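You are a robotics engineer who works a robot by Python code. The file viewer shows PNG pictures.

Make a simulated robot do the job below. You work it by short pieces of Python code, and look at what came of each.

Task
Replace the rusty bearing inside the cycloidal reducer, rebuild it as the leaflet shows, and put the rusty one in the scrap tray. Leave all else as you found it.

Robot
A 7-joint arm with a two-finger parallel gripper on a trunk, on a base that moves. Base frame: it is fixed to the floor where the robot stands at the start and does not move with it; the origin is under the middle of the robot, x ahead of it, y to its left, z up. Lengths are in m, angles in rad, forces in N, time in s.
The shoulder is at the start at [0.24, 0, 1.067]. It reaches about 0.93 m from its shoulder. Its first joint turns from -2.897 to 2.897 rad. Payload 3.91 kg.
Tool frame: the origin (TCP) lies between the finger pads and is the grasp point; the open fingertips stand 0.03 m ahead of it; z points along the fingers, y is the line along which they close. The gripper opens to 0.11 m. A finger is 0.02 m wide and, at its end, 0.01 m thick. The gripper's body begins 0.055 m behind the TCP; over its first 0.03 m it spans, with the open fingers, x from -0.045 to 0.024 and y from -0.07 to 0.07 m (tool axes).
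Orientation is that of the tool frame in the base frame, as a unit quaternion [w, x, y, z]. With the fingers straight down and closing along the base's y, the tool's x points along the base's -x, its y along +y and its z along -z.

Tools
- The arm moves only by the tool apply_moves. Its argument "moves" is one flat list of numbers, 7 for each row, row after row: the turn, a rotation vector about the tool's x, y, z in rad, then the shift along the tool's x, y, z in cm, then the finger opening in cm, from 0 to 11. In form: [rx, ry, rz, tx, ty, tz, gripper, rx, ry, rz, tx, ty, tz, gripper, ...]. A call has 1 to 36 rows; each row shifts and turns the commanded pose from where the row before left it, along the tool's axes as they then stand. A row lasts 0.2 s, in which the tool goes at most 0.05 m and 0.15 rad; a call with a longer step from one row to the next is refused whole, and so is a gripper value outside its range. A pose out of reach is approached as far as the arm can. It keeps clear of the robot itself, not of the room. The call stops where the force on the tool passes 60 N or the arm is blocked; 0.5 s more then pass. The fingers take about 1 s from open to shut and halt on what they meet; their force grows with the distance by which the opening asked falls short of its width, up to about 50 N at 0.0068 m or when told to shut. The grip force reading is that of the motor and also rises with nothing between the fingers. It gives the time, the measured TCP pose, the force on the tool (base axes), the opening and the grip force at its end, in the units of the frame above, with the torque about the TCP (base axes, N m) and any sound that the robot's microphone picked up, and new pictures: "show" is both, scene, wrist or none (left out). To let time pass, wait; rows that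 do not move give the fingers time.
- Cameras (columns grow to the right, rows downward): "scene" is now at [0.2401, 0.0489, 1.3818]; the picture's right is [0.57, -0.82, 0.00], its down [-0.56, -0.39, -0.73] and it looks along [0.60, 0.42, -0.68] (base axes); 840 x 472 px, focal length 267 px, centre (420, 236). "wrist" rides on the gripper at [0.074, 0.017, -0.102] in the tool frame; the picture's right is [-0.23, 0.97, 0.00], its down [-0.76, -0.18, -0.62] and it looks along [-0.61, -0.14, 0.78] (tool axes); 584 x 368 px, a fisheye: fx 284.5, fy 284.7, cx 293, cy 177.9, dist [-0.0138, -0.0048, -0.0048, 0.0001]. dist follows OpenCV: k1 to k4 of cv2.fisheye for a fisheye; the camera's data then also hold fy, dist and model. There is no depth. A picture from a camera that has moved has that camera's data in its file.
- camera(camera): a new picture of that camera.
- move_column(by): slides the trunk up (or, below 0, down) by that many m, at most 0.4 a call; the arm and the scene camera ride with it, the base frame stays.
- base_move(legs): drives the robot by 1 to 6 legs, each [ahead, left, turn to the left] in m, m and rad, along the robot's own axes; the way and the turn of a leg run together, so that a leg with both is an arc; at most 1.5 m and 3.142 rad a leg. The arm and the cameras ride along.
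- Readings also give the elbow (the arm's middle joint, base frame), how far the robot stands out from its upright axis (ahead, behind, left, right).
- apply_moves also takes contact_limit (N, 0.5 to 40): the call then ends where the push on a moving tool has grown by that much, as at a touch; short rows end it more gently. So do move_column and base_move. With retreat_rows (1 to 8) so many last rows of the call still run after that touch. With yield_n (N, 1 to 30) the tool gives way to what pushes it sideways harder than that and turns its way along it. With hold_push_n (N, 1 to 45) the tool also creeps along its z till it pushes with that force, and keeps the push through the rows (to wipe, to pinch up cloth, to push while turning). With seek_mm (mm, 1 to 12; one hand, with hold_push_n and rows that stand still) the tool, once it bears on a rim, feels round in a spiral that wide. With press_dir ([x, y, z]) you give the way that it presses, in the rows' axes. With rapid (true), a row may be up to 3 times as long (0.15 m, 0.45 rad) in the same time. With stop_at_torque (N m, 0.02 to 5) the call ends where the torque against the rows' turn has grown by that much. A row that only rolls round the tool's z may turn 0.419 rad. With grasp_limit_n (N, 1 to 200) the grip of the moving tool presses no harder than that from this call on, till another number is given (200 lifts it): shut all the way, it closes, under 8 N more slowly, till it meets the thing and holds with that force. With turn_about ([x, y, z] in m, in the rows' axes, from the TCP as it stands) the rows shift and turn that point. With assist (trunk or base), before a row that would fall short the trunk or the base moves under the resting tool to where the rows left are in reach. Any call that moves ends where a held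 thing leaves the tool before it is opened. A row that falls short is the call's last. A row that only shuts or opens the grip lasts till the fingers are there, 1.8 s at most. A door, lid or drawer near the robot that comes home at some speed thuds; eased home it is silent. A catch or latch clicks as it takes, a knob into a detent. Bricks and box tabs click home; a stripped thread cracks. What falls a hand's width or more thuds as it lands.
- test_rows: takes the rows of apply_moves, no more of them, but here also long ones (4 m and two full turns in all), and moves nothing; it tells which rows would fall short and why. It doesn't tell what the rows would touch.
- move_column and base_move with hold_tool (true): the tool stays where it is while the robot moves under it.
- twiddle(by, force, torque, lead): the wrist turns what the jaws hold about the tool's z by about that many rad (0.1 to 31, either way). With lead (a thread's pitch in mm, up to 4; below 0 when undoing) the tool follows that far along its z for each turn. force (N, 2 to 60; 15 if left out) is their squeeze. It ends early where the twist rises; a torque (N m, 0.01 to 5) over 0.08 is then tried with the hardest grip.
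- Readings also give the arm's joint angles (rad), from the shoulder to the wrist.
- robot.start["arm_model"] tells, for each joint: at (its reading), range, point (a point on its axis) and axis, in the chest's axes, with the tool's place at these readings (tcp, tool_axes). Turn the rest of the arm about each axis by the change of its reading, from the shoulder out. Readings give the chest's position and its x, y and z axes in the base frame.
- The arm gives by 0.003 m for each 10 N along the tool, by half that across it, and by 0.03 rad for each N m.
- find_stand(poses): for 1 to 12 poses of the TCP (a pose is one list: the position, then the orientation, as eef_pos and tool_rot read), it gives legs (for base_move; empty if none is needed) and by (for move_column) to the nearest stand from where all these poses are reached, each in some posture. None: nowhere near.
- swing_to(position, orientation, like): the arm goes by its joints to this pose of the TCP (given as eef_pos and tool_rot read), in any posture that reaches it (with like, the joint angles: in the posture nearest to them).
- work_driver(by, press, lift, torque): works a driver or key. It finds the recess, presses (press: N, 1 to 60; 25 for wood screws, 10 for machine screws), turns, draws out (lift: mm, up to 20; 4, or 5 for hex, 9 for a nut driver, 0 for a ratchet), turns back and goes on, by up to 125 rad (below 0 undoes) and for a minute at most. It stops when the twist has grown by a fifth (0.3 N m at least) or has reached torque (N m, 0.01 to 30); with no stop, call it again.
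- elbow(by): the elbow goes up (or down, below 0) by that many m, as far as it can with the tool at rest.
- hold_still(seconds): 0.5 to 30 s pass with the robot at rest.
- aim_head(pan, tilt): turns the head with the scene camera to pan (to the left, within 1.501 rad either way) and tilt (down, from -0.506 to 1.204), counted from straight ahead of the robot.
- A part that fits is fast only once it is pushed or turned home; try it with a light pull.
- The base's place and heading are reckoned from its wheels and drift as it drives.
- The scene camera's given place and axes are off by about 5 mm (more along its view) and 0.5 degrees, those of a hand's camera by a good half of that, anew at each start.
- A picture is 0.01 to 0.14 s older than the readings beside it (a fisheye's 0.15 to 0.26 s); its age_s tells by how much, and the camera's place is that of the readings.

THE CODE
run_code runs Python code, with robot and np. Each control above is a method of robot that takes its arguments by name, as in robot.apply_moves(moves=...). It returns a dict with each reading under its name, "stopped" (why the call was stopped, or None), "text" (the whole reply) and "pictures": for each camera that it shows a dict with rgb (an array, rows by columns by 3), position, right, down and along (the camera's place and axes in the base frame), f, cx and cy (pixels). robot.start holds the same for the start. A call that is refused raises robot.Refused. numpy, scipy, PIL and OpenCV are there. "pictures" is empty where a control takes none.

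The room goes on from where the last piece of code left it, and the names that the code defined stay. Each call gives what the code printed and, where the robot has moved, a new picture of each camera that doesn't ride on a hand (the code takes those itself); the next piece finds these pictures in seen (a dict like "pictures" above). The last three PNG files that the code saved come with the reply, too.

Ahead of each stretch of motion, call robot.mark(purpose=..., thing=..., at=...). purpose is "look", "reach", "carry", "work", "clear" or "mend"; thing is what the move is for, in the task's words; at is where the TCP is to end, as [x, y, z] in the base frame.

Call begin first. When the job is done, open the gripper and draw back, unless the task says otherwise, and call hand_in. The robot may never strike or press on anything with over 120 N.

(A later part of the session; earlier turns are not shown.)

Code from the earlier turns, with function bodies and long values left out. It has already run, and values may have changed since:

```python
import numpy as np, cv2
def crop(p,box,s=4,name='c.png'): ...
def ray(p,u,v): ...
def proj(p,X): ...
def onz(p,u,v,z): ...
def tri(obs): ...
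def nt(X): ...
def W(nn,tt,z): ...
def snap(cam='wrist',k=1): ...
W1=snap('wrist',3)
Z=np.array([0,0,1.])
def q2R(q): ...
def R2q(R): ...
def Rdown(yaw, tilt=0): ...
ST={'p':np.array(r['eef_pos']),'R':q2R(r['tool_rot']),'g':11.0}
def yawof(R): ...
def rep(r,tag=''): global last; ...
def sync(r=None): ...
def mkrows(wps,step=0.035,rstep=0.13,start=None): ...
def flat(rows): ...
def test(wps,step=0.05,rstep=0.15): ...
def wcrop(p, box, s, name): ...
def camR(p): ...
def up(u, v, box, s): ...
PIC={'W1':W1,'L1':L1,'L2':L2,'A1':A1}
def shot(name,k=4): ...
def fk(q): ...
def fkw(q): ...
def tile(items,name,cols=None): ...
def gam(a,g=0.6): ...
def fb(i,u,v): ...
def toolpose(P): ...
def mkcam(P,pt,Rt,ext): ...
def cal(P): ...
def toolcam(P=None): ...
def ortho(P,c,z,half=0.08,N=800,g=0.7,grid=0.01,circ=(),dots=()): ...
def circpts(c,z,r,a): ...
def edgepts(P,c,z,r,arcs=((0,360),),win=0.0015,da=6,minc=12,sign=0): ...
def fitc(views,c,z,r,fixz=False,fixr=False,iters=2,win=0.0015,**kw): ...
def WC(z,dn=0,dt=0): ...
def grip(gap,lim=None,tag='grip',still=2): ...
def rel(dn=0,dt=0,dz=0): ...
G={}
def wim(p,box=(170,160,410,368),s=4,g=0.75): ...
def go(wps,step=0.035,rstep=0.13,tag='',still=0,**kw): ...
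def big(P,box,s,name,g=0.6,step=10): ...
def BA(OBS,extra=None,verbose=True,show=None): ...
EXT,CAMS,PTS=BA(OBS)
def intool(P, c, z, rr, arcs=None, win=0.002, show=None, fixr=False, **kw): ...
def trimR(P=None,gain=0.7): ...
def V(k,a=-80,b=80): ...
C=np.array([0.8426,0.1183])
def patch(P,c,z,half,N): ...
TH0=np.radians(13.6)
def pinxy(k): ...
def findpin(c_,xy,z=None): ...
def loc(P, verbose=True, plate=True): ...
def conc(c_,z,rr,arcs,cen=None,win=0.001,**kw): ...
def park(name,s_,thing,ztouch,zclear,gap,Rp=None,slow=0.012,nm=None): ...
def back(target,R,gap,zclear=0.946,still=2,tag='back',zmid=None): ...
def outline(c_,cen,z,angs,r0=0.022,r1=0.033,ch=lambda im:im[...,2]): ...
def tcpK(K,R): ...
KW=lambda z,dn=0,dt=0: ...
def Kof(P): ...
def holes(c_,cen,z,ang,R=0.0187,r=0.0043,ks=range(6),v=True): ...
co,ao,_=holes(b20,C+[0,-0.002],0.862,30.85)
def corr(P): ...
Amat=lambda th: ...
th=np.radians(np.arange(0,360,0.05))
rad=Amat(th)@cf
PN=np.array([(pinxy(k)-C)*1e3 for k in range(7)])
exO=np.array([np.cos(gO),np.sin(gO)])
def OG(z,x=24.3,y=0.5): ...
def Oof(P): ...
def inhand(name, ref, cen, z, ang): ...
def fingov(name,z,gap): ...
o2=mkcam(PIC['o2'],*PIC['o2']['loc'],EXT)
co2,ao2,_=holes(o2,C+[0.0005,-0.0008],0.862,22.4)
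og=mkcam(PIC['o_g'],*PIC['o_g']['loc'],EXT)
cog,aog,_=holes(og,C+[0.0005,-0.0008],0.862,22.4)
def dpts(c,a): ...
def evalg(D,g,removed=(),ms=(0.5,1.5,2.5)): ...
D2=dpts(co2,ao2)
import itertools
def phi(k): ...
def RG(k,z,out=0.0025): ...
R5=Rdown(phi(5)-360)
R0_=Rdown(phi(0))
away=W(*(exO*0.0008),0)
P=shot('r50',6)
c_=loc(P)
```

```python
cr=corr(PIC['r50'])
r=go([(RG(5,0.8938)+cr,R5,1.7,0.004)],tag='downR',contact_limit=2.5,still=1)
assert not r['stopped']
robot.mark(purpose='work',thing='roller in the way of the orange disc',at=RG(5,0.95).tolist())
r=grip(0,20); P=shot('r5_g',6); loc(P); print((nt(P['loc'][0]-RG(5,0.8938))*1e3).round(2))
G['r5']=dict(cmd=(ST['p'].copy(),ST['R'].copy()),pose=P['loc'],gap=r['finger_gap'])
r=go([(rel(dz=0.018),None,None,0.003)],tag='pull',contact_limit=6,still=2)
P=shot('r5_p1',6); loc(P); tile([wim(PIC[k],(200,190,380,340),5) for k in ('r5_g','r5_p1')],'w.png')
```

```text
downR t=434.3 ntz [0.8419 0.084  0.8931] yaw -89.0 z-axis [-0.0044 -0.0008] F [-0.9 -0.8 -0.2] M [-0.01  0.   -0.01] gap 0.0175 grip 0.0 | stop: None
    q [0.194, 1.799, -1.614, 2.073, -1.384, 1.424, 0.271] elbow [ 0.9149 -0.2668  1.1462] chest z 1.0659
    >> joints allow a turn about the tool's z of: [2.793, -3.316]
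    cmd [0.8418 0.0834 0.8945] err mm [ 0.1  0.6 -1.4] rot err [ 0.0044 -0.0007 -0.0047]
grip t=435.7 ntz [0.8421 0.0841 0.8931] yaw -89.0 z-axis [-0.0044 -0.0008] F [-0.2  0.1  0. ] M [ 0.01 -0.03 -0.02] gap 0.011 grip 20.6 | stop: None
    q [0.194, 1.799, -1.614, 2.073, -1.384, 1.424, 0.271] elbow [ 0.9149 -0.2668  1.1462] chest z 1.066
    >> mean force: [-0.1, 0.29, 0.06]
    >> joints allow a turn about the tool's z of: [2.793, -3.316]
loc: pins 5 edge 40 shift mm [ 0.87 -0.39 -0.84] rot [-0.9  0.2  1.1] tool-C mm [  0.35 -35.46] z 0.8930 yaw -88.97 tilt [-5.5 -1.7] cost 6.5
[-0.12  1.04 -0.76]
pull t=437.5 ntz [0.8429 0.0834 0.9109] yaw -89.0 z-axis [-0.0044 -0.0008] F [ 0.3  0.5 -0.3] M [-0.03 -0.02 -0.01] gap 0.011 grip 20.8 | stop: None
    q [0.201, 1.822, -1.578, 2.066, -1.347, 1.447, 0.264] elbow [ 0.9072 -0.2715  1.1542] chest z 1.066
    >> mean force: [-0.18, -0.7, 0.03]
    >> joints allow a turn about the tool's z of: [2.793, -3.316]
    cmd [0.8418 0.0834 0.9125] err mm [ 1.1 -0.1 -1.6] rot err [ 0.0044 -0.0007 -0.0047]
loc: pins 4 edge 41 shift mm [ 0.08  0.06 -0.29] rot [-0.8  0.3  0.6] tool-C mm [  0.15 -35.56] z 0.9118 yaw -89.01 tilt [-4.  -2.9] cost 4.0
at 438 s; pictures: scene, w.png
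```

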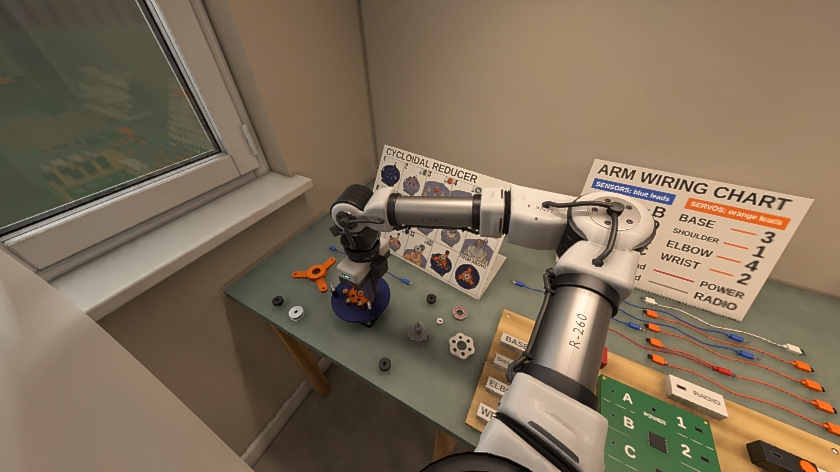

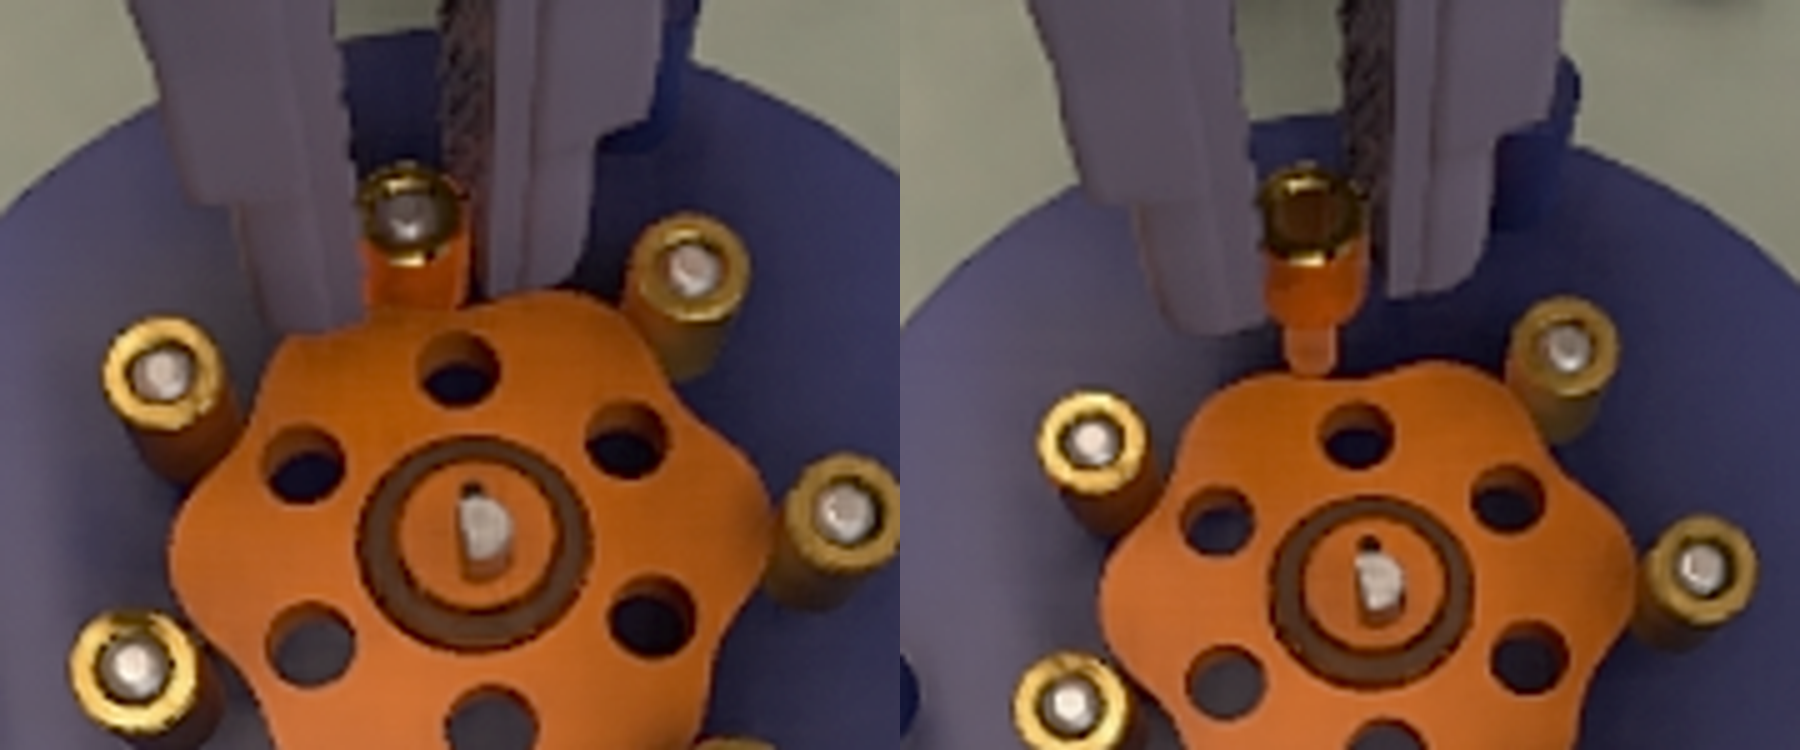

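```python
park('r5',(0.79,-0.045),'roller in the way of the orange disc',0.839,0.946,1.9,slow=0.003)
robot.mark(purpose='reach',thing='second roller in the way of the orange disc',at=RG(0,0.8935).tolist())
p0=nt(ST['p'])
r=go([(W(*p0[:2],p0[2]+0.035),None),(W(0.80,-0.025,0.935),Rdown(-65),1.7),(W(0.865,0.10,0.948),Rdown(0)),(RG(0,0.934)+W(-0.001,0.001,0),R0_),(RG(0,0.908)+W(-0.001,0.001,0),None,None,0.02)],tag='toR0',rstep=0.145,still=2)
P=shot('r00',6); c_=loc(P); print((nt(P['loc'][0]-RG(0,0.908))*1e3).round(2)); holes(c_,co2,0.862,ao2)
tile([wim(PIC['r5_rel'],(220,190,340,300),6),wim(P,(170,190,400,368),4)],'w.png')
```

```text
carry t=440.3 ntz [ 0.7929 -0.0466  0.8476] yaw -89.0 z-axis [-0.0048 -0.0036] F [ 0.1 -0.3 -0.8] M [-0.02  0.01 -0.02] gap 0.011 grip 20.4 | stop: None
    q [0.541, 1.752, -1.688, 2.482, -1.543, 1.356, 0.339] elbow [ 0.8835 -0.3862  1.1255] chest z 1.0648
    >> joints allow a turn about the tool's z of: [2.618, -3.316]
    cmd [ 0.79  -0.045  0.847] err mm [ 2.9 -1.6  0.6] rot err [ 0.0049 -0.0035 -0.0047]
touch t=442.0 ntz [ 0.791  -0.0455  0.8389] yaw -89.0 z-axis [-0.0044 -0.0008] F [0.3 0.  1.3] M [0.01 0.01 0.03] gap 0.0109 grip 20.2 | stop: stopped in row 6: the force on the tool changed by as much as was asked; the commanded pose now lies on the row's line, as far along as the tool got
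    q [0.532, 1.745, -1.709, 2.484, -1.566, 1.349, 0.349] elbow [ 0.8825 -0.3842  1.1249] chest z 1.0648
    >> joints allow a turn about the tool's z of: [2.618, -3.316]
    >> stopped in row 6: the force on the tool changed by as much as was asked; the commanded pose now lies on the row's line, as far along as the tool got
    cmd [ 0.79   -0.045   0.8389] err mm [ 1.  -0.5  0. ] rot err [ 0.0044 -0.0007 -0.0047]
open t=442.8 ntz [ 0.7913 -0.0458  0.839 ] yaw -89.0 z-axis [-0.0044 -0.0008] F [-1.1 -0.7 -1.2] M [ 0.   -0.02 -0.02] gap 0.019 grip 0.2 | stop: None
    q [0.534, 1.745, -1.709, 2.484, -1.566, 1.349, 0.347] elbow [ 0.8825 -0.3842  1.1249] chest z 1.0648
    >> mean force: [0.02, -0.17, 0.03]
    >> joints allow a turn about the tool's z of: [2.618, -3.316]
toR0 t=446.5 ntz [0.8779 0.1269 0.908 ] yaw 13.9 z-axis [-0.0022 -0.0059] F [ 0.6  0.6 -0.6] M [-0.01  0.01  0.01] gap 0.0174 grip 0.1 | stop: None
    q [0.087, 1.676, -1.527, 1.871, -1.452, 1.587, -1.595] elbow [ 0.9199 -0.231   1.1059] chest z 1.0648
    >> mean force: [0.44, 0.46, 0.04]
    >> joints allow a turn about the tool's z of: [4.712, -1.396]
    cmd [0.8771 0.1279 0.908 ] err mm [ 0.9 -1.   0. ] rot err [ 0.0052  0.0035 -0.0048]
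loc: pins 4 edge 39 shift mm [-0.16 -0.8  -0.51] rot [ 1.3  0.2 -0.4] tool-C mm [34.81  8.01] z 0.9074 yaw 13.78 tilt [-2.9 -4.4] cost 4.4
[-0.66 -0.57 -0.62]
holes 6 centre [0.8429 0.1174] -C mm [ 0.34 -0.91] ang 22.70 R 0.0187 r 0.0043 rms 0.03
at 447 s; pictures: scene, w.png
```

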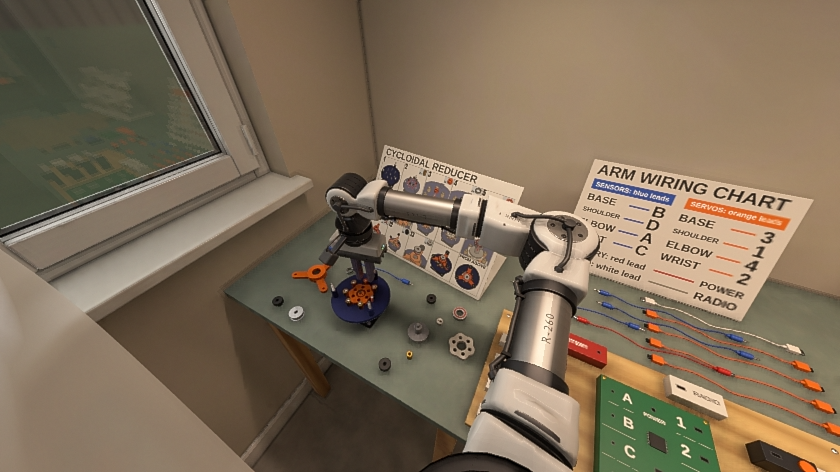

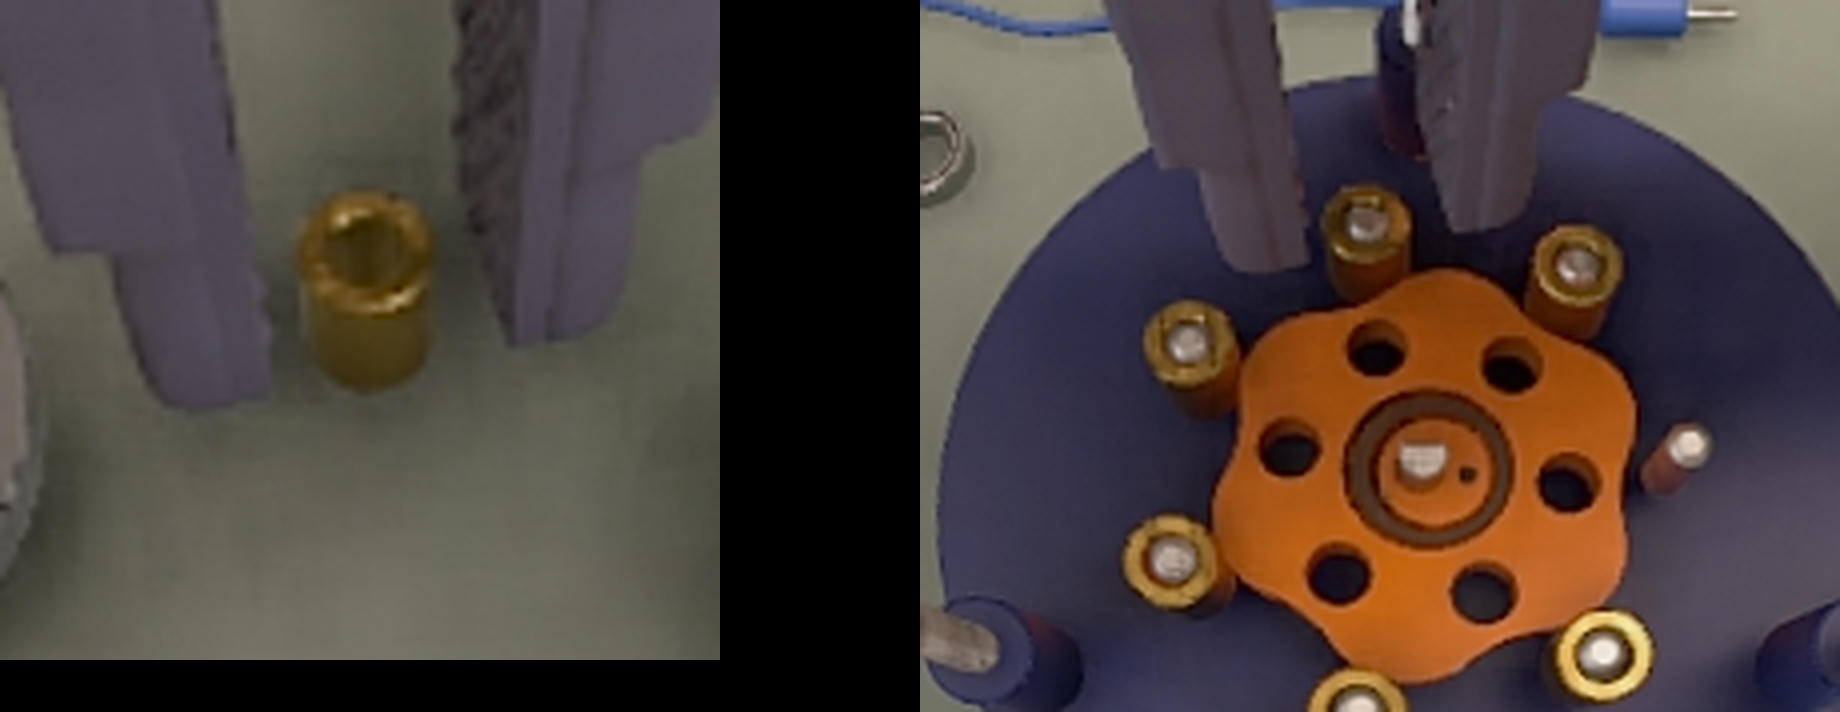

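```python
cr=corr(PIC['r00'])
r=go([(RG(0,0.8942)+cr,R0_,1.7,0.004)],tag='downR',contact_limit=2.5,still=1)
assert not r['stopped']
robot.mark(purpose='work',thing='second roller in the way of the orange disc',at=RG(0,0.95).tolist())
r=grip(0,20); P=shot('r0_g',6); loc(P); print((nt(P['loc'][0]-RG(0,0.8938))*1e3).round(2))
assert abs(r['finger_gap']-0.011)<0.001
G['r0']=dict(cmd=(ST['p'].copy(),ST['R'].copy()),pose=P['loc'],gap=r['finger_gap'])
r=go([(rel(dz=0.018),None,None,0.003)],tag='pull',contact_limit=6,still=1)
assert not r['stopped']
P=shot('r0_p1',4); loc(P)
park('r0',(0.89,-0.005),'second roller in the way of the orange disc',0.8395,0.946,1.9,slow=0.003)
gO=np.radians(phi(6)); exO=np.array([np.cos(gO),np.sin(gO)]); eyO=np.array([-exO[1],exO[0]]); RO=Rdown(phi(6)-360)
robot.mark(purpose='reach',thing='orange cycloid disc',at=OG(0.886,9.1,-0.3).tolist())
p0=nt(ST['p']); off=W(-0.0005,0.001,0)
r=go([(W(*p0[:2],p0[2]+0.035),None),(W(0.885,0.01,0.935),Rdown(0),6.4),(OG(0.946,9.1,-0.3)+W(0.005,-0.015,0),RO),(OG(0.93,9.1,-0.3)+off,None),(OG(0.907,9.1,-0.3)+off,None,None,0.02)],tag='toO',rstep=0.145,still=2)
P=shot('o3',8); c_=loc(P); Oof(P); x=holes(c_,co2,0.862,ao2); print((x[0]-C)@exO*1e3,(x[0]-C)@eyO*1e3)
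tile([wim(PIC['r0_rel'],(220,190,340,300),6),wim(P,(170,190,400,368),4)],'w.png')
```

```text
downR t=447.8 ntz [0.8783 0.1274 0.8945] yaw 13.7 z-axis [-0.0041 -0.0039] F [ 0.2 -0.2 -1.3] M [-0.02 -0.05 -0.04] gap 0.0174 grip 0.1 | stop: None
    q [0.086, 1.66, -1.55, 1.871, -1.475, 1.569, -1.595] elbow [ 0.9229 -0.2306  1.0956] chest z 1.0648
    >> joints allow a turn about the tool's z of: [4.712, -1.396]
    cmd [0.8777 0.1285 0.8948] err mm [ 0.6 -1.1 -0.3] rot err [ 0.0028  0.0049 -0.0023]
grip t=449.2 ntz [0.8784 0.1271 0.8944] yaw 13.7 z-axis [-0.0041 -0.0039] F [ 0.2  0.3 -0.5] M [0.03 0.02 0.02] gap 0.0108 grip 21.8 | stop: None
    q [0.087, 1.66, -1.55, 1.873, -1.475, 1.567, -1.597] elbow [ 0.922  -0.2314  1.0991] chest z 1.0648
    >> mean force: [0.03, -0.01, 0.15]
    >> joints allow a turn about the tool's z of: [4.712, -1.396]
loc: pins 4 edge 40 shift mm [-0.35 -1.04 -0.57] rot [ 1.4 -0.1 -0. ] tool-C mm [35.64  8.32] z 0.8945 yaw 13.70 tilt [-2.8 -2.5] cost 4.9
[ 0.17 -0.26  0.68]
pull t=450.8 ntz [0.8796 0.127  0.9139] yaw 13.7 z-axis [-0.0061 -0.0038] F [0.9 0.2 0.1] M [-0.02 -0.02  0.03] gap 0.0108 grip 21.1 | stop: None
    q [0.087, 1.682, -1.52, 1.866, -1.445, 1.59, -1.6] elbow [ 0.9195 -0.2316  1.1103] chest z 1.0648
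    >> joints allow a turn about the tool's z of: [4.712, -1.396]
    cmd [0.8777 0.1285 0.9128] err mm [ 1.8 -1.5  1.1] rot err [ 0.0022  0.0069 -0.0023]
loc: pins 3 edge 42 shift mm [-0.03 -0.56 -1.62] rot [ 1.  -0.   0.5] tool-C mm [36.27  8.65] z 0.9120 yaw 13.68 tilt [-5.3 -2.7] cost 6.4
carry t=453.7 ntz [ 0.891  -0.0056  0.8483] yaw 13.7 z-axis [-0.0041 -0.0039] F [ 0.3 -0.1 -0.2] M [ 0.    0.   -0.01] gap 0.0108 grip 21.9 | stop: None
    q [0.471, 1.576, -1.611, 2.157, -1.583, 1.538, -1.696] elbow [ 0.8997 -0.365   1.0657] chest z 1.0669
    >> joints allow a turn about the tool's z of: [4.712, -1.222]
    cmd [ 0.89   -0.005   0.8475] err mm [ 1.  -0.6  0.8] rot err [ 0.0028  0.0049 -0.0023]
touch t=455.3 ntz [ 0.8911 -0.0051  0.8421] yaw 13.7 z-axis [-0.0041 -0.0039] F [ 0.  -0.3 -0.5] M [-0.04 -0.02 -0.01] gap 0.0108 grip 22.1 | stop: stopped in row 6: the force on the tool changed by as much as was asked; the commanded pose now lies on the row's line, as far along as the tool got
    q [0.469, 1.569, -1.628, 2.155, -1.6, 1.527, -1.695] elbow [ 0.8977 -0.3643  1.0642] chest z 1.0669
    >> joints allow a turn about the tool's z of: [4.712, -1.222]
    >> stopped in row 6: the force on the tool changed by as much as was asked; the commanded pose now lies on the row's line, as far along as the tool got
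    cmd [ 0.89   -0.005   0.8421] err mm [ 1.1 -0.1  0. ] rot err [ 0.0028  0.0049 -0.0023]
open t=455.9 ntz [ 0.8911 -0.0051  0.842 ] yaw 13.7 z-axis [-0.0041 -0.0039] F [-0.5 -0.   0.1] M [ 0.   -0.02 -0.01] gap 0.0189 grip 0.1 | stop: None
    q [0.469, 1.569, -1.628, 2.155, -1.6, 1.527, -1.695] elbow [ 0.8977 -0.3643  1.0642] chest z 1.0669
    >> mean force: [0.1, 0.08, 0.06]
    >> joints allow a turn about the tool's z of: [4.712, -1.222]
toO t=458.5 ntz [0.8485 0.1125 0.9047] yaw -37.7 z-axis [-0.0037 -0.0071] F [0.2 0.4 0.5] M [0.02 0.03 0.03] gap 0.0639 grip 0.0 | stop: None
    q [0.119, 1.733, -1.564, 1.981, -1.415, 1.515, -0.623] elbow [ 0.9177 -0.2421  1.1238] chest z 1.0669
    >> mean force: [0.1, 0.05, -0.2]
    >> joints allow a turn about the tool's z of: [3.665, -2.269]
    cmd [0.8491 0.1135 0.907 ] err mm [-0.6 -0.9 -2.3] rot err [ 0.0079 -0.0014 -0.0016]
loc: pins 5 edge 37 shift mm [-0.02 -0.09 -0.96] rot [ 0.5 -1.2  0.4] tool-C mm [ 6.02 -6.37] z 0.9040 yaw -37.79 tilt [-1.3 -5.7] cost 6.6
  pad centre x 8.72 y -1.47  z 0.9040 yaw 322.21
holes 6 centre [0.843  0.1175] -C mm [ 0.37 -0.81] ang 22.74 R 0.0187 r 0.0044 rms 0.04
0.7912845770555154 -0.41206773090654353
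at 459 s; pictures: scene, w.png
```

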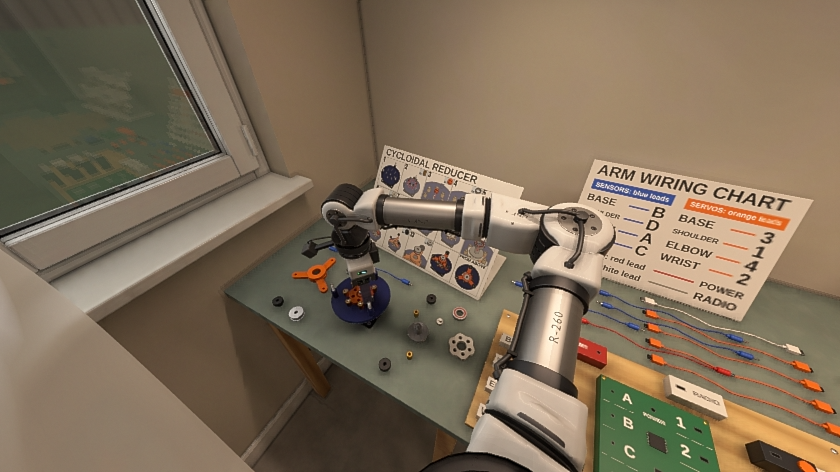

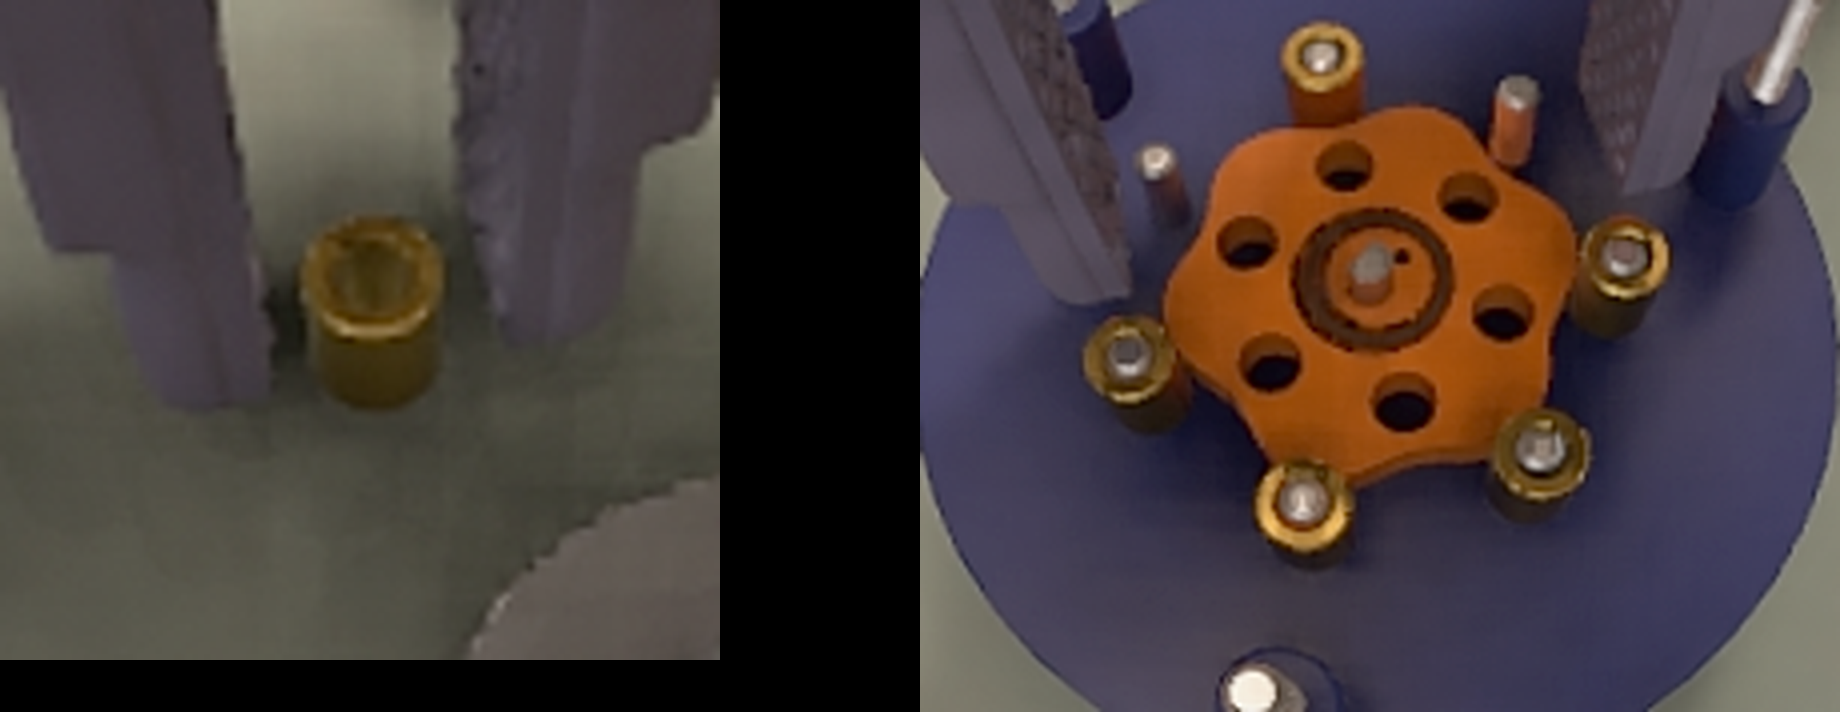

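```python
trimR(PIC['o3'],0.4)
cr=corr(PIC['o3'])
r=go([(OG(0.8862,9.1,-0.4)+cr,RO,6.4,0.003)],tag='downO',contact_limit=2.5,still=2)
P=shot('o4',8); c_=loc(P); Oof(P); x=holes(c_,co2,0.862,ao2)
fingov('o4',0.862,0.0588).save('a.png')
```

```text
downO t=460.3 ntz [0.8508 0.1134 0.8882] yaw -37.7 z-axis [-0.0037 -0.0071] F [ 0.  -0.2 -0.1] M [ 0.    0.01 -0.02] gap 0.0639 grip 0.0 | stop: None
    q [0.112, 1.714, -1.597, 1.977, -1.445, 1.494, -0.625] elbow [ 0.917  -0.2395  1.1199] chest z 1.0669
    >> mean force: [0.05, 0.24, -0.06]
    >> joints allow a turn about the tool's z of: [3.665, -2.269]
    cmd [0.85   0.114  0.8892] err mm [ 0.7 -0.6 -1. ] rot err [ 0.0079 -0.0014 -0.0016]
loc: pins 5 edge 37 shift mm [-0.46  0.31 -0.3 ] rot [ 0.5 -1.1 -0.4] tool-C mm [ 7.6  -4.76] z 0.8882 yaw -37.80 tilt [-1.6 -5.7] cost 5.2
  pad centre x 8.97 y 0.77  z 0.8882 yaw 322.20
holes 6 centre [0.843  0.1176] -C mm [ 0.36 -0.7 ] ang 22.82 R 0.0187 r 0.0044 rms 0.04
at 460 s; pictures: scene, a.png
```

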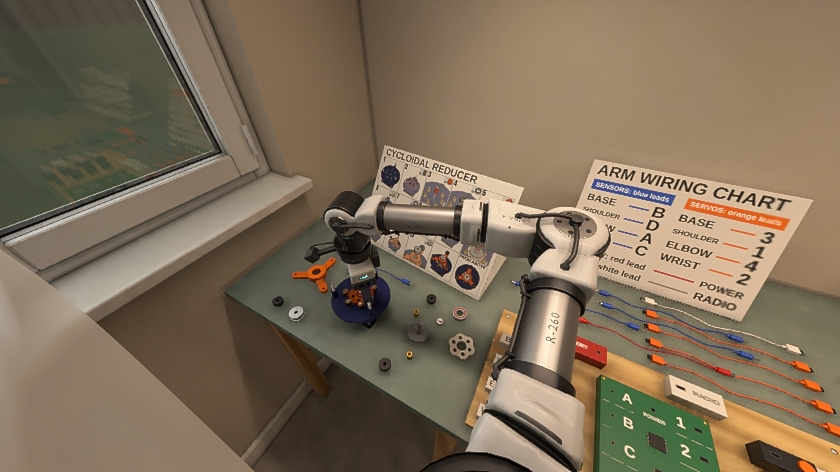

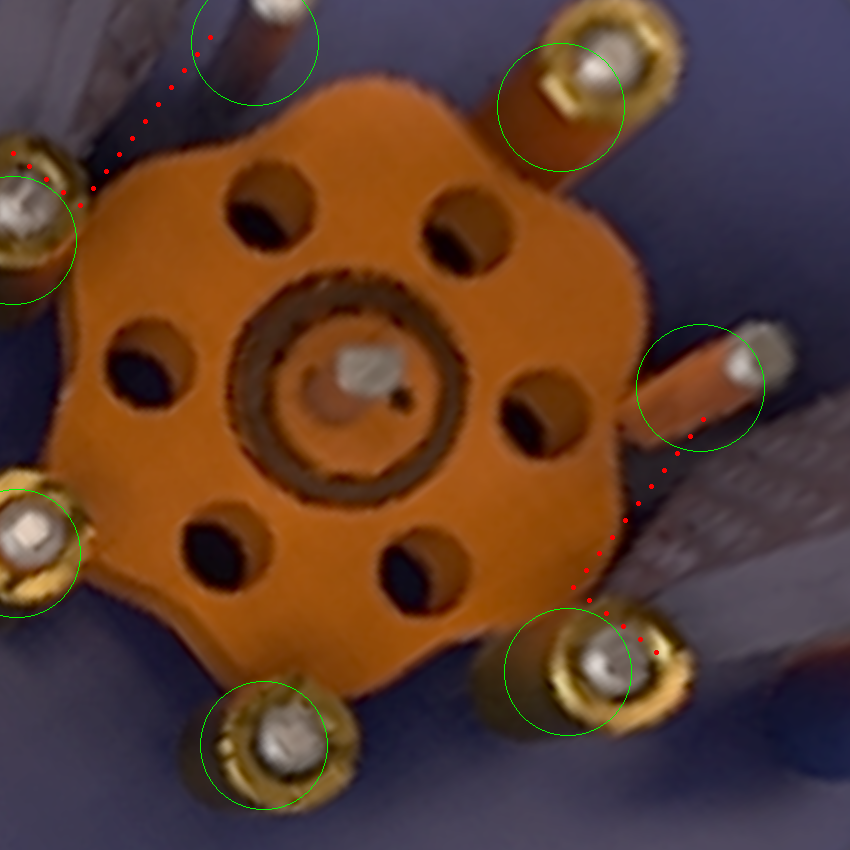

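```python
cr=corr(PIC['o4'])
robot.mark(purpose='work',thing='orange cycloid disc',at=OG(0.945,9,-0.4).tolist())
r=go([(OG(0.8862,9.0,-0.3)+cr,RO,6.4),(OG(0.8862,9.0,-0.3)+cr,RO,0)],tag='grip',still=5,grasp_limit_n=20)
P=shot('o_g2',8); c_=loc(P); Oof(P); cg,ag,_=holes(c_,co2,0.862,ao2)
G['orange']=dict(cmd=(ST['p'].copy(),ST['R'].copy()),pose=P['loc'],gap=r['finger_gap'])
if r['finger_gap']>0.057:
    r=go([(rel(dz=0.006),None,None,0.002)],tag='pull',contact_limit=6,still=2)
    P=shot('o_p2',8); c_=loc(P); Oof(P); inhand('o_p2','o_g2',cg,0.862,ag)
tile([wim(q,(185,200,385,360),4.5) for q in (PIC['o_g2'],P)],'w.png')
```

```text
grip t=462.2 ntz [0.8505 0.1112 0.8866] yaw -37.6 z-axis [-0.0036 -0.0026] F [0.  0.7 0.2] M [-0.02  0.03 -0.04] gap 0.0585 grip 19.5 | stop: None
    q [0.115, 1.712, -1.599, 1.981, -1.447, 1.492, -0.627] elbow [ 0.9184 -0.2415  1.1169] chest z 1.0669
    >> mean force: [0.35, 0.29, 0.24]
    >> joints allow a turn about the tool's z of: [3.665, -2.269]
    cmd [0.8494 0.113  0.8872] err mm [ 1.1 -1.8 -0.6] rot err [ 0.0043  0.0013 -0.0036]
loc: pins 5 edge 37 shift mm [-0.19  0.26 -0.91] rot [ 0.4 -1.3 -0.6] tool-C mm [ 8.   -6.46] z 0.8864 yaw -37.71 tilt [-2.  -3.8] cost 5.2
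  pad centre x 10.29 y -0.30  z 0.8864 yaw 322.29
holes 6 centre [0.8432 0.1177] -C mm [ 0.61 -0.64] ang 22.53 R 0.0187 r 0.0044 rms 0.04
pull t=463.4 ntz [0.8504 0.1111 0.8867] yaw -37.6 z-axis [-0.0027 -0.0008] F [ 0.1 -1.1  0.1] M [0.03 0.   0.01] gap 0.0586 grip 19.1 | stop: stopped in row 3: the force on the tool changed by as much as was asked; the commanded pose now lies on the row's line, as far along as the tool got
    q [0.117, 1.712, -1.599, 1.981, -1.447, 1.491, -0.627] elbow [ 0.9184 -0.2415  1.1169] chest z 1.0669
    >> joints allow a turn about the tool's z of: [3.665, -2.269]
    >> stopped in row 3: the force on the tool changed by as much as was asked; the commanded pose now lies on the row's line, as far along as the tool got
    cmd [0.8494 0.113  0.8872] err mm [ 1.1 -1.9 -0.5] rot err [ 0.0023  0.0016 -0.0036]
loc: pins 5 edge 37 shift mm [-0.88  0.36 -0.51] rot [ 0.2 -0.8 -0.1] tool-C mm [ 7.91 -6.5 ] z 0.8865 yaw -37.72 tilt [-1.5 -1.1] cost 4.3
  pad centre x 10.22 y -0.32  z 0.8865 yaw 322.28
holes 6 centre [0.8432 0.1177] -C mm [ 0.6  -0.64] ang 22.54 R 0.0187 r 0.0044 rms 0.04
at 463 s; pictures: scene, w.png
```

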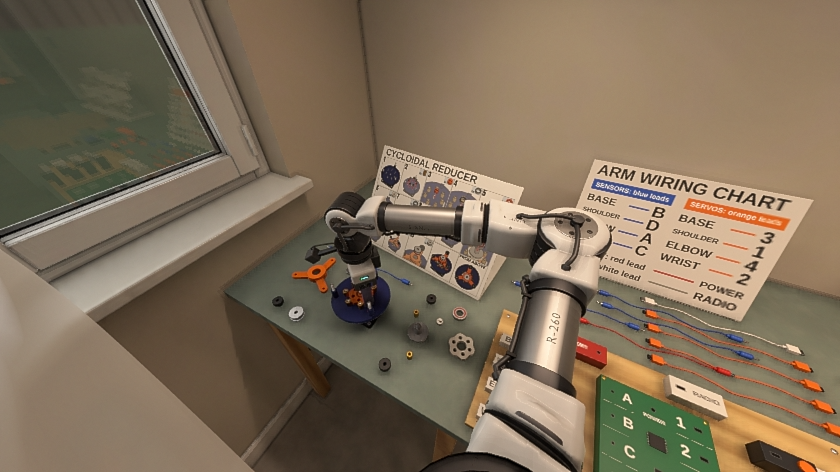

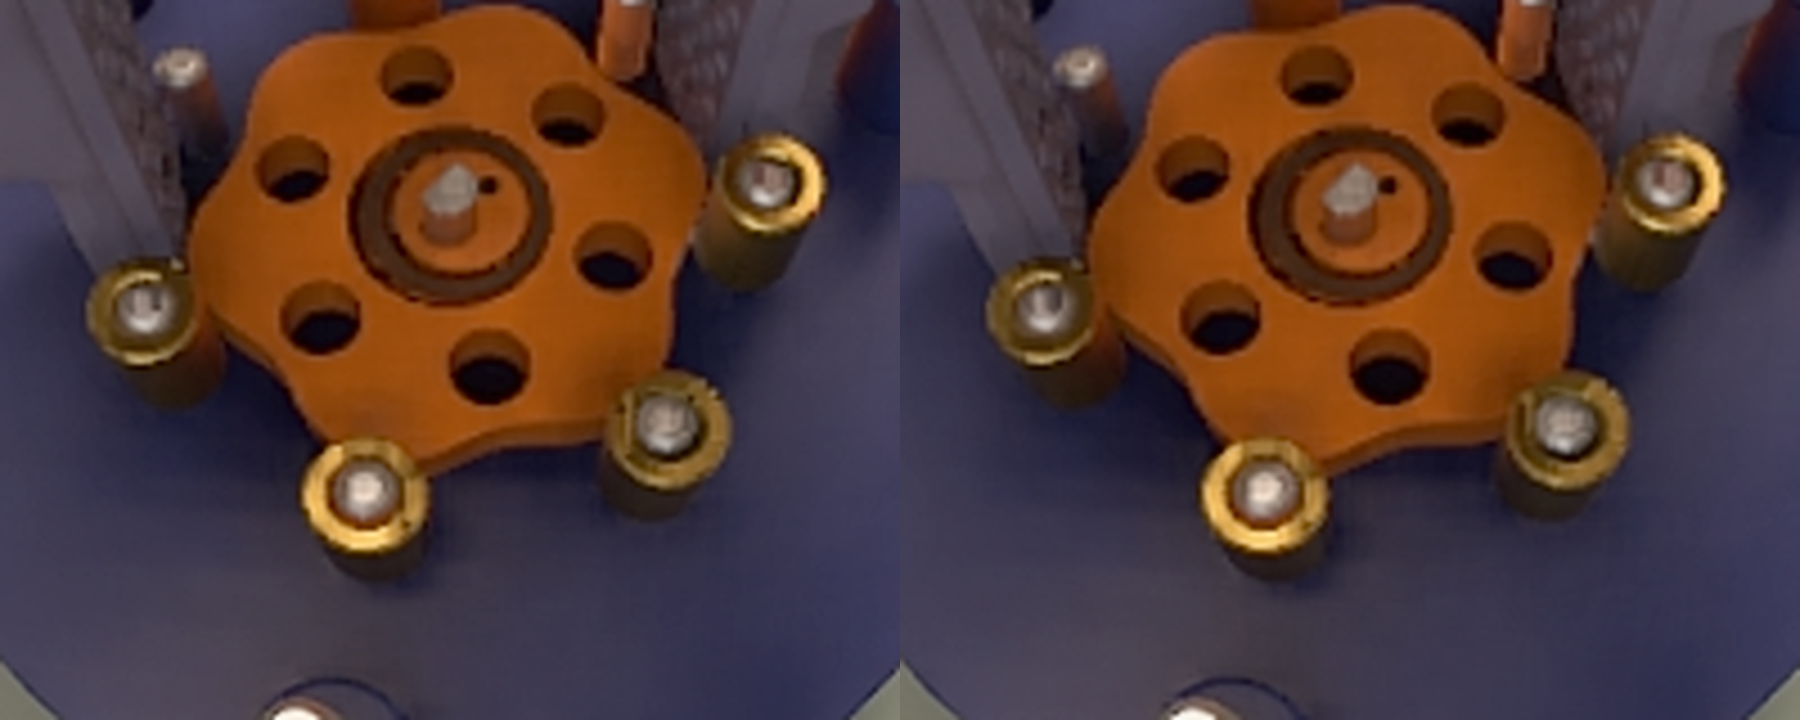

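```python
cr=corr(PIC['o_p2'])
robot.mark(purpose='mend',thing='orange cycloid disc',at=OG(0.886,8.7,-0.3).tolist())
r=go([(ST['p'],None,6.25),(ST['p'],None,6.25),(ST['p'],None,6.25),(OG(0.8862,8.6,-0.3)+cr,RO,6.25)],tag='shift',still=2)
P=shot('o5',8); c_=loc(P); Oof(P); cg,ag,_=holes(c_,co2,0.862,ao2)
```

```text
shift t=464.8 ntz [0.8496 0.1128 0.8853] yaw -37.6 z-axis [-0.0027 -0.0008] F [0.1 0.3 0.4] M [ 0.   -0.02  0.  ] gap 0.0627 grip 0.0 | stop: None
    q [0.115, 1.712, -1.597, 1.983, -1.447, 1.491, -0.623] elbow [ 0.9184 -0.2415  1.1169] chest z 1.0669
    >> mean force: [0.23, -0.08, -0.25]
    >> joints allow a turn about the tool's z of: [3.665, -2.269]
    cmd [0.848  0.1139 0.8868] err mm [ 1.6 -1.1 -1.5] rot err [ 0.0023  0.0016 -0.0036]
loc: pins 5 edge 37 shift mm [-0.36 -0.39 -0.14] rot [-0.2 -1.  -0.5] tool-C mm [ 6.68 -5.98] z 0.8863 yaw -37.67 tilt [-1.8 -2.5] cost 5.9
  pad centre x 8.94 y -0.70  z 0.8863 yaw 322.33
holes 6 centre [0.843  0.1177] -C mm [ 0.45 -0.58] ang 22.54 R 0.0187 r 0.0044 rms 0.05
at 465 s; pictures: scene
```

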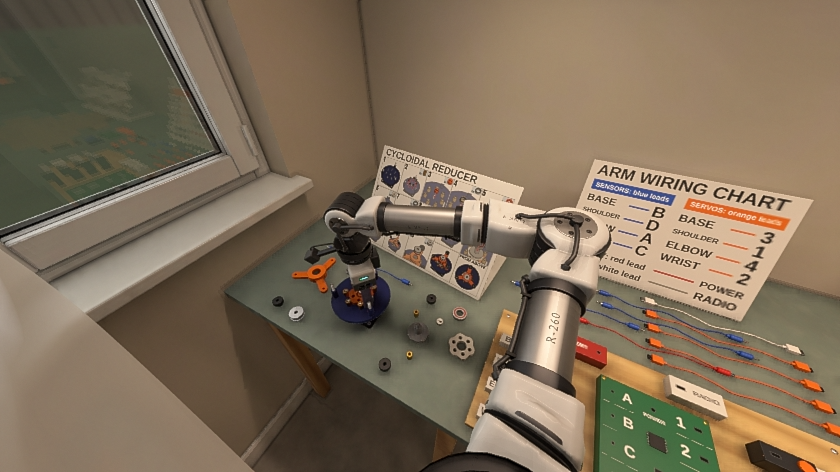

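```python
robot.mark(purpose='work',thing='orange cycloid disc',at=OG(0.945,9,-0.4).tolist())
r=grip(0,20)
P=shot('o_g3',8); c_=loc(P); Oof(P); cg,ag,_=holes(c_,co2,0.862,ao2)
G['orange']=dict(cmd=(ST['p'].copy(),ST['R'].copy()),pose=P['loc'],gap=r['finger_gap'])
if r['finger_gap']>0.057:
    r=go([(rel(dz=0.006),None,None,0.002)],tag='pull',contact_limit=6,still=2)
    P=shot('o_p3',8); c_=loc(P); Oof(P); inhand('o_p3','o_g3',cg,0.862,ag)
tile([wim(q,(185,180,385,340),4.5) for q in (PIC['o_g3'],P)],'w.png')
```

```text
grip t=465.9 ntz [0.8494 0.1133 0.8853] yaw -37.6 z-axis [-0.0027 -0.0008] F [ 0.2  0.3 -0.1] M [ 0.03 -0.01  0.  ] gap 0.0576 grip 19.2 | stop: None
    q [0.113, 1.712, -1.599, 1.983, -1.447, 1.491, -0.623] elbow [ 0.9209 -0.2422  1.1158] chest z 1.0669
    >> mean force: [-0.08, 0.36, 0.19]
    >> joints allow a turn about the tool's z of: [3.665, -2.269]
loc: pins 5 edge 37 shift mm [-0.27 -0.49 -0.22] rot [ 0.2 -1.1 -0.3] tool-C mm [ 6.51 -5.59] z 0.8862 yaw -37.67 tilt [-1.6 -2.3] cost 4.3
  pad centre x 8.58 y -0.49  z 0.8862 yaw 322.33
holes 6 centre [0.8433 0.1174] -C mm [ 0.68 -0.92] ang 22.49 R 0.0187 r 0.0044 rms 0.04
pull t=467.4 ntz [0.8482 0.1128 0.8912] yaw -37.6 z-axis [-0.0027 -0.0008] F [ 0.1 -0.7 -0.5] M [ 0.02 -0.02  0.  ] gap 0.0576 grip 19.0 | stop: None
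    q [0.115, 1.719, -1.588, 1.984, -1.438, 1.497, -0.623] elbow [ 0.9184 -0.2417  1.1191] chest z 1.0669
    >> mean force: [-0.15, 0.53, -0.14]
    >> joints allow a turn about the tool's z of: [3.665, -2.269]
    cmd [0.848  0.1139 0.8928] err mm [ 0.1 -1.1 -1.6] rot err [ 0.0023  0.0016 -0.0036]
loc: pins 5 edge 39 shift mm [-0.49 -0.7  -0.29] rot [ 0.6 -1.1  0. ] tool-C mm [ 5.87 -6.41] z 0.8919 yaw -37.67 tilt [-0.8 -1.4] cost 5.6
  pad centre x 8.57 y -1.50  z 0.8919 yaw 322.33
holes 6 centre [0.8433 0.1174] -C mm [ 0.68 -0.91] ang 22.48 R 0.0187 r 0.0044 rms 0.04
at 467 s; pictures: scene, w.png
```

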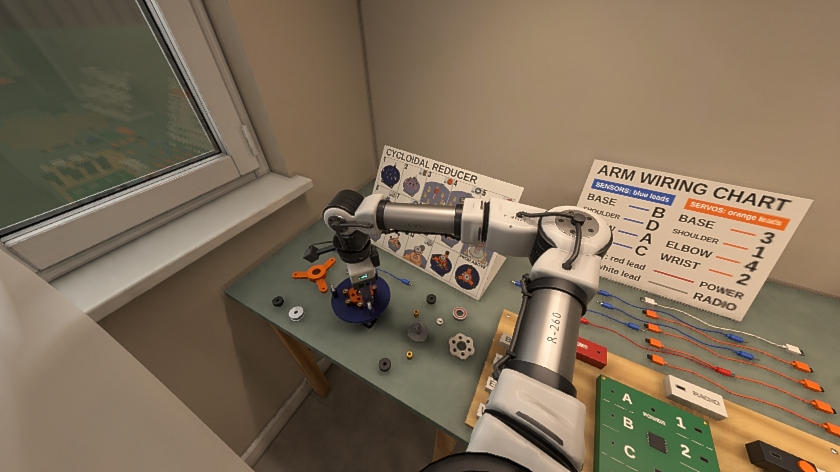

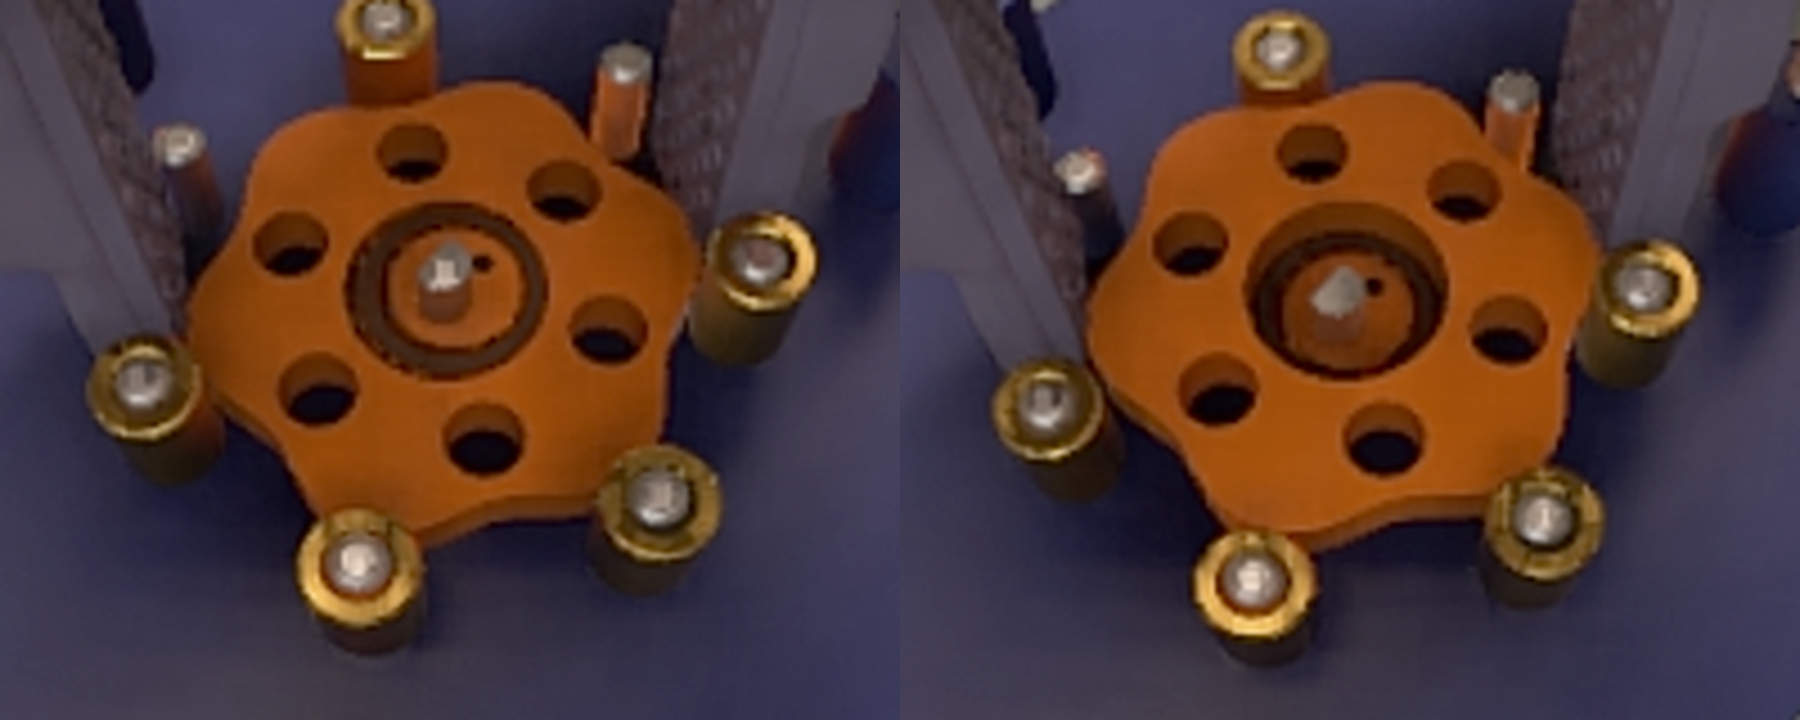

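```python
r=go([(rel(0.0004,0.0004,0.016),None,None,0.003)],tag='pull',contact_limit=5,still=2)
P=shot('o_p4',6); c_=loc(P); inhand('o_p4','o_g3',cg,0.862,ag)
wim(P,(170,180,400,368),5).save('w.png')
p0=nt(ST['p']); s_=np.array([1.058,-0.255])
wpsO=[(W(*p0[:2],0.935),None,None,0.015),(W(0.865,0.075,0.948),Rdown(-33)),(W(0.96,-0.19,0.945),Rdown(-5)),(W(1.04,-0.25,0.92),Rdown(0)),(W(*s_,0.885),None),(W(*s_,0.841),None,None,0.022)]
test(wpsO)
ortho(cal(W1),(1.08,-0.27),0.80,0.12,700,g=.9,grid=0.02).save('a.png')
```

```text
pull t=469.2 ntz [0.8492 0.1127 0.9101] yaw -37.6 z-axis [-0.0027 -0.0008] F [-0.3 -0.3 -0.1] M [ 0.06 -0.02 -0.03] gap 0.0576 grip 19.1 | stop: None
    q [0.117, 1.74, -1.557, 1.977, -1.405, 1.518, -0.628] elbow [ 0.9207 -0.2394  1.1261] chest z 1.0669
    >> mean force: [0.08, 0.03, -0.08]
    >> joints allow a turn about the tool's z of: [3.665, -2.269]
    cmd [0.8484 0.1143 0.9088] err mm [ 0.7 -1.6  1.3] rot err [ 0.0023  0.0016 -0.0036]
loc: pins 4 edge 38 shift mm [ 0.57 -0.22 -1.24] rot [ 0.2 -0.8  1. ] tool-C mm [ 7.13 -6.12] z 0.9081 yaw -37.67 tilt [-1.6 -2.3] cost 6.2
holes 6 centre [0.8433 0.1174] -C mm [ 0.68 -0.9 ] ang 22.47 R 0.0187 r 0.0043 rms 0.05
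15 every row is in reach
at 469 s; pictures: scene, w.png, a.png
```

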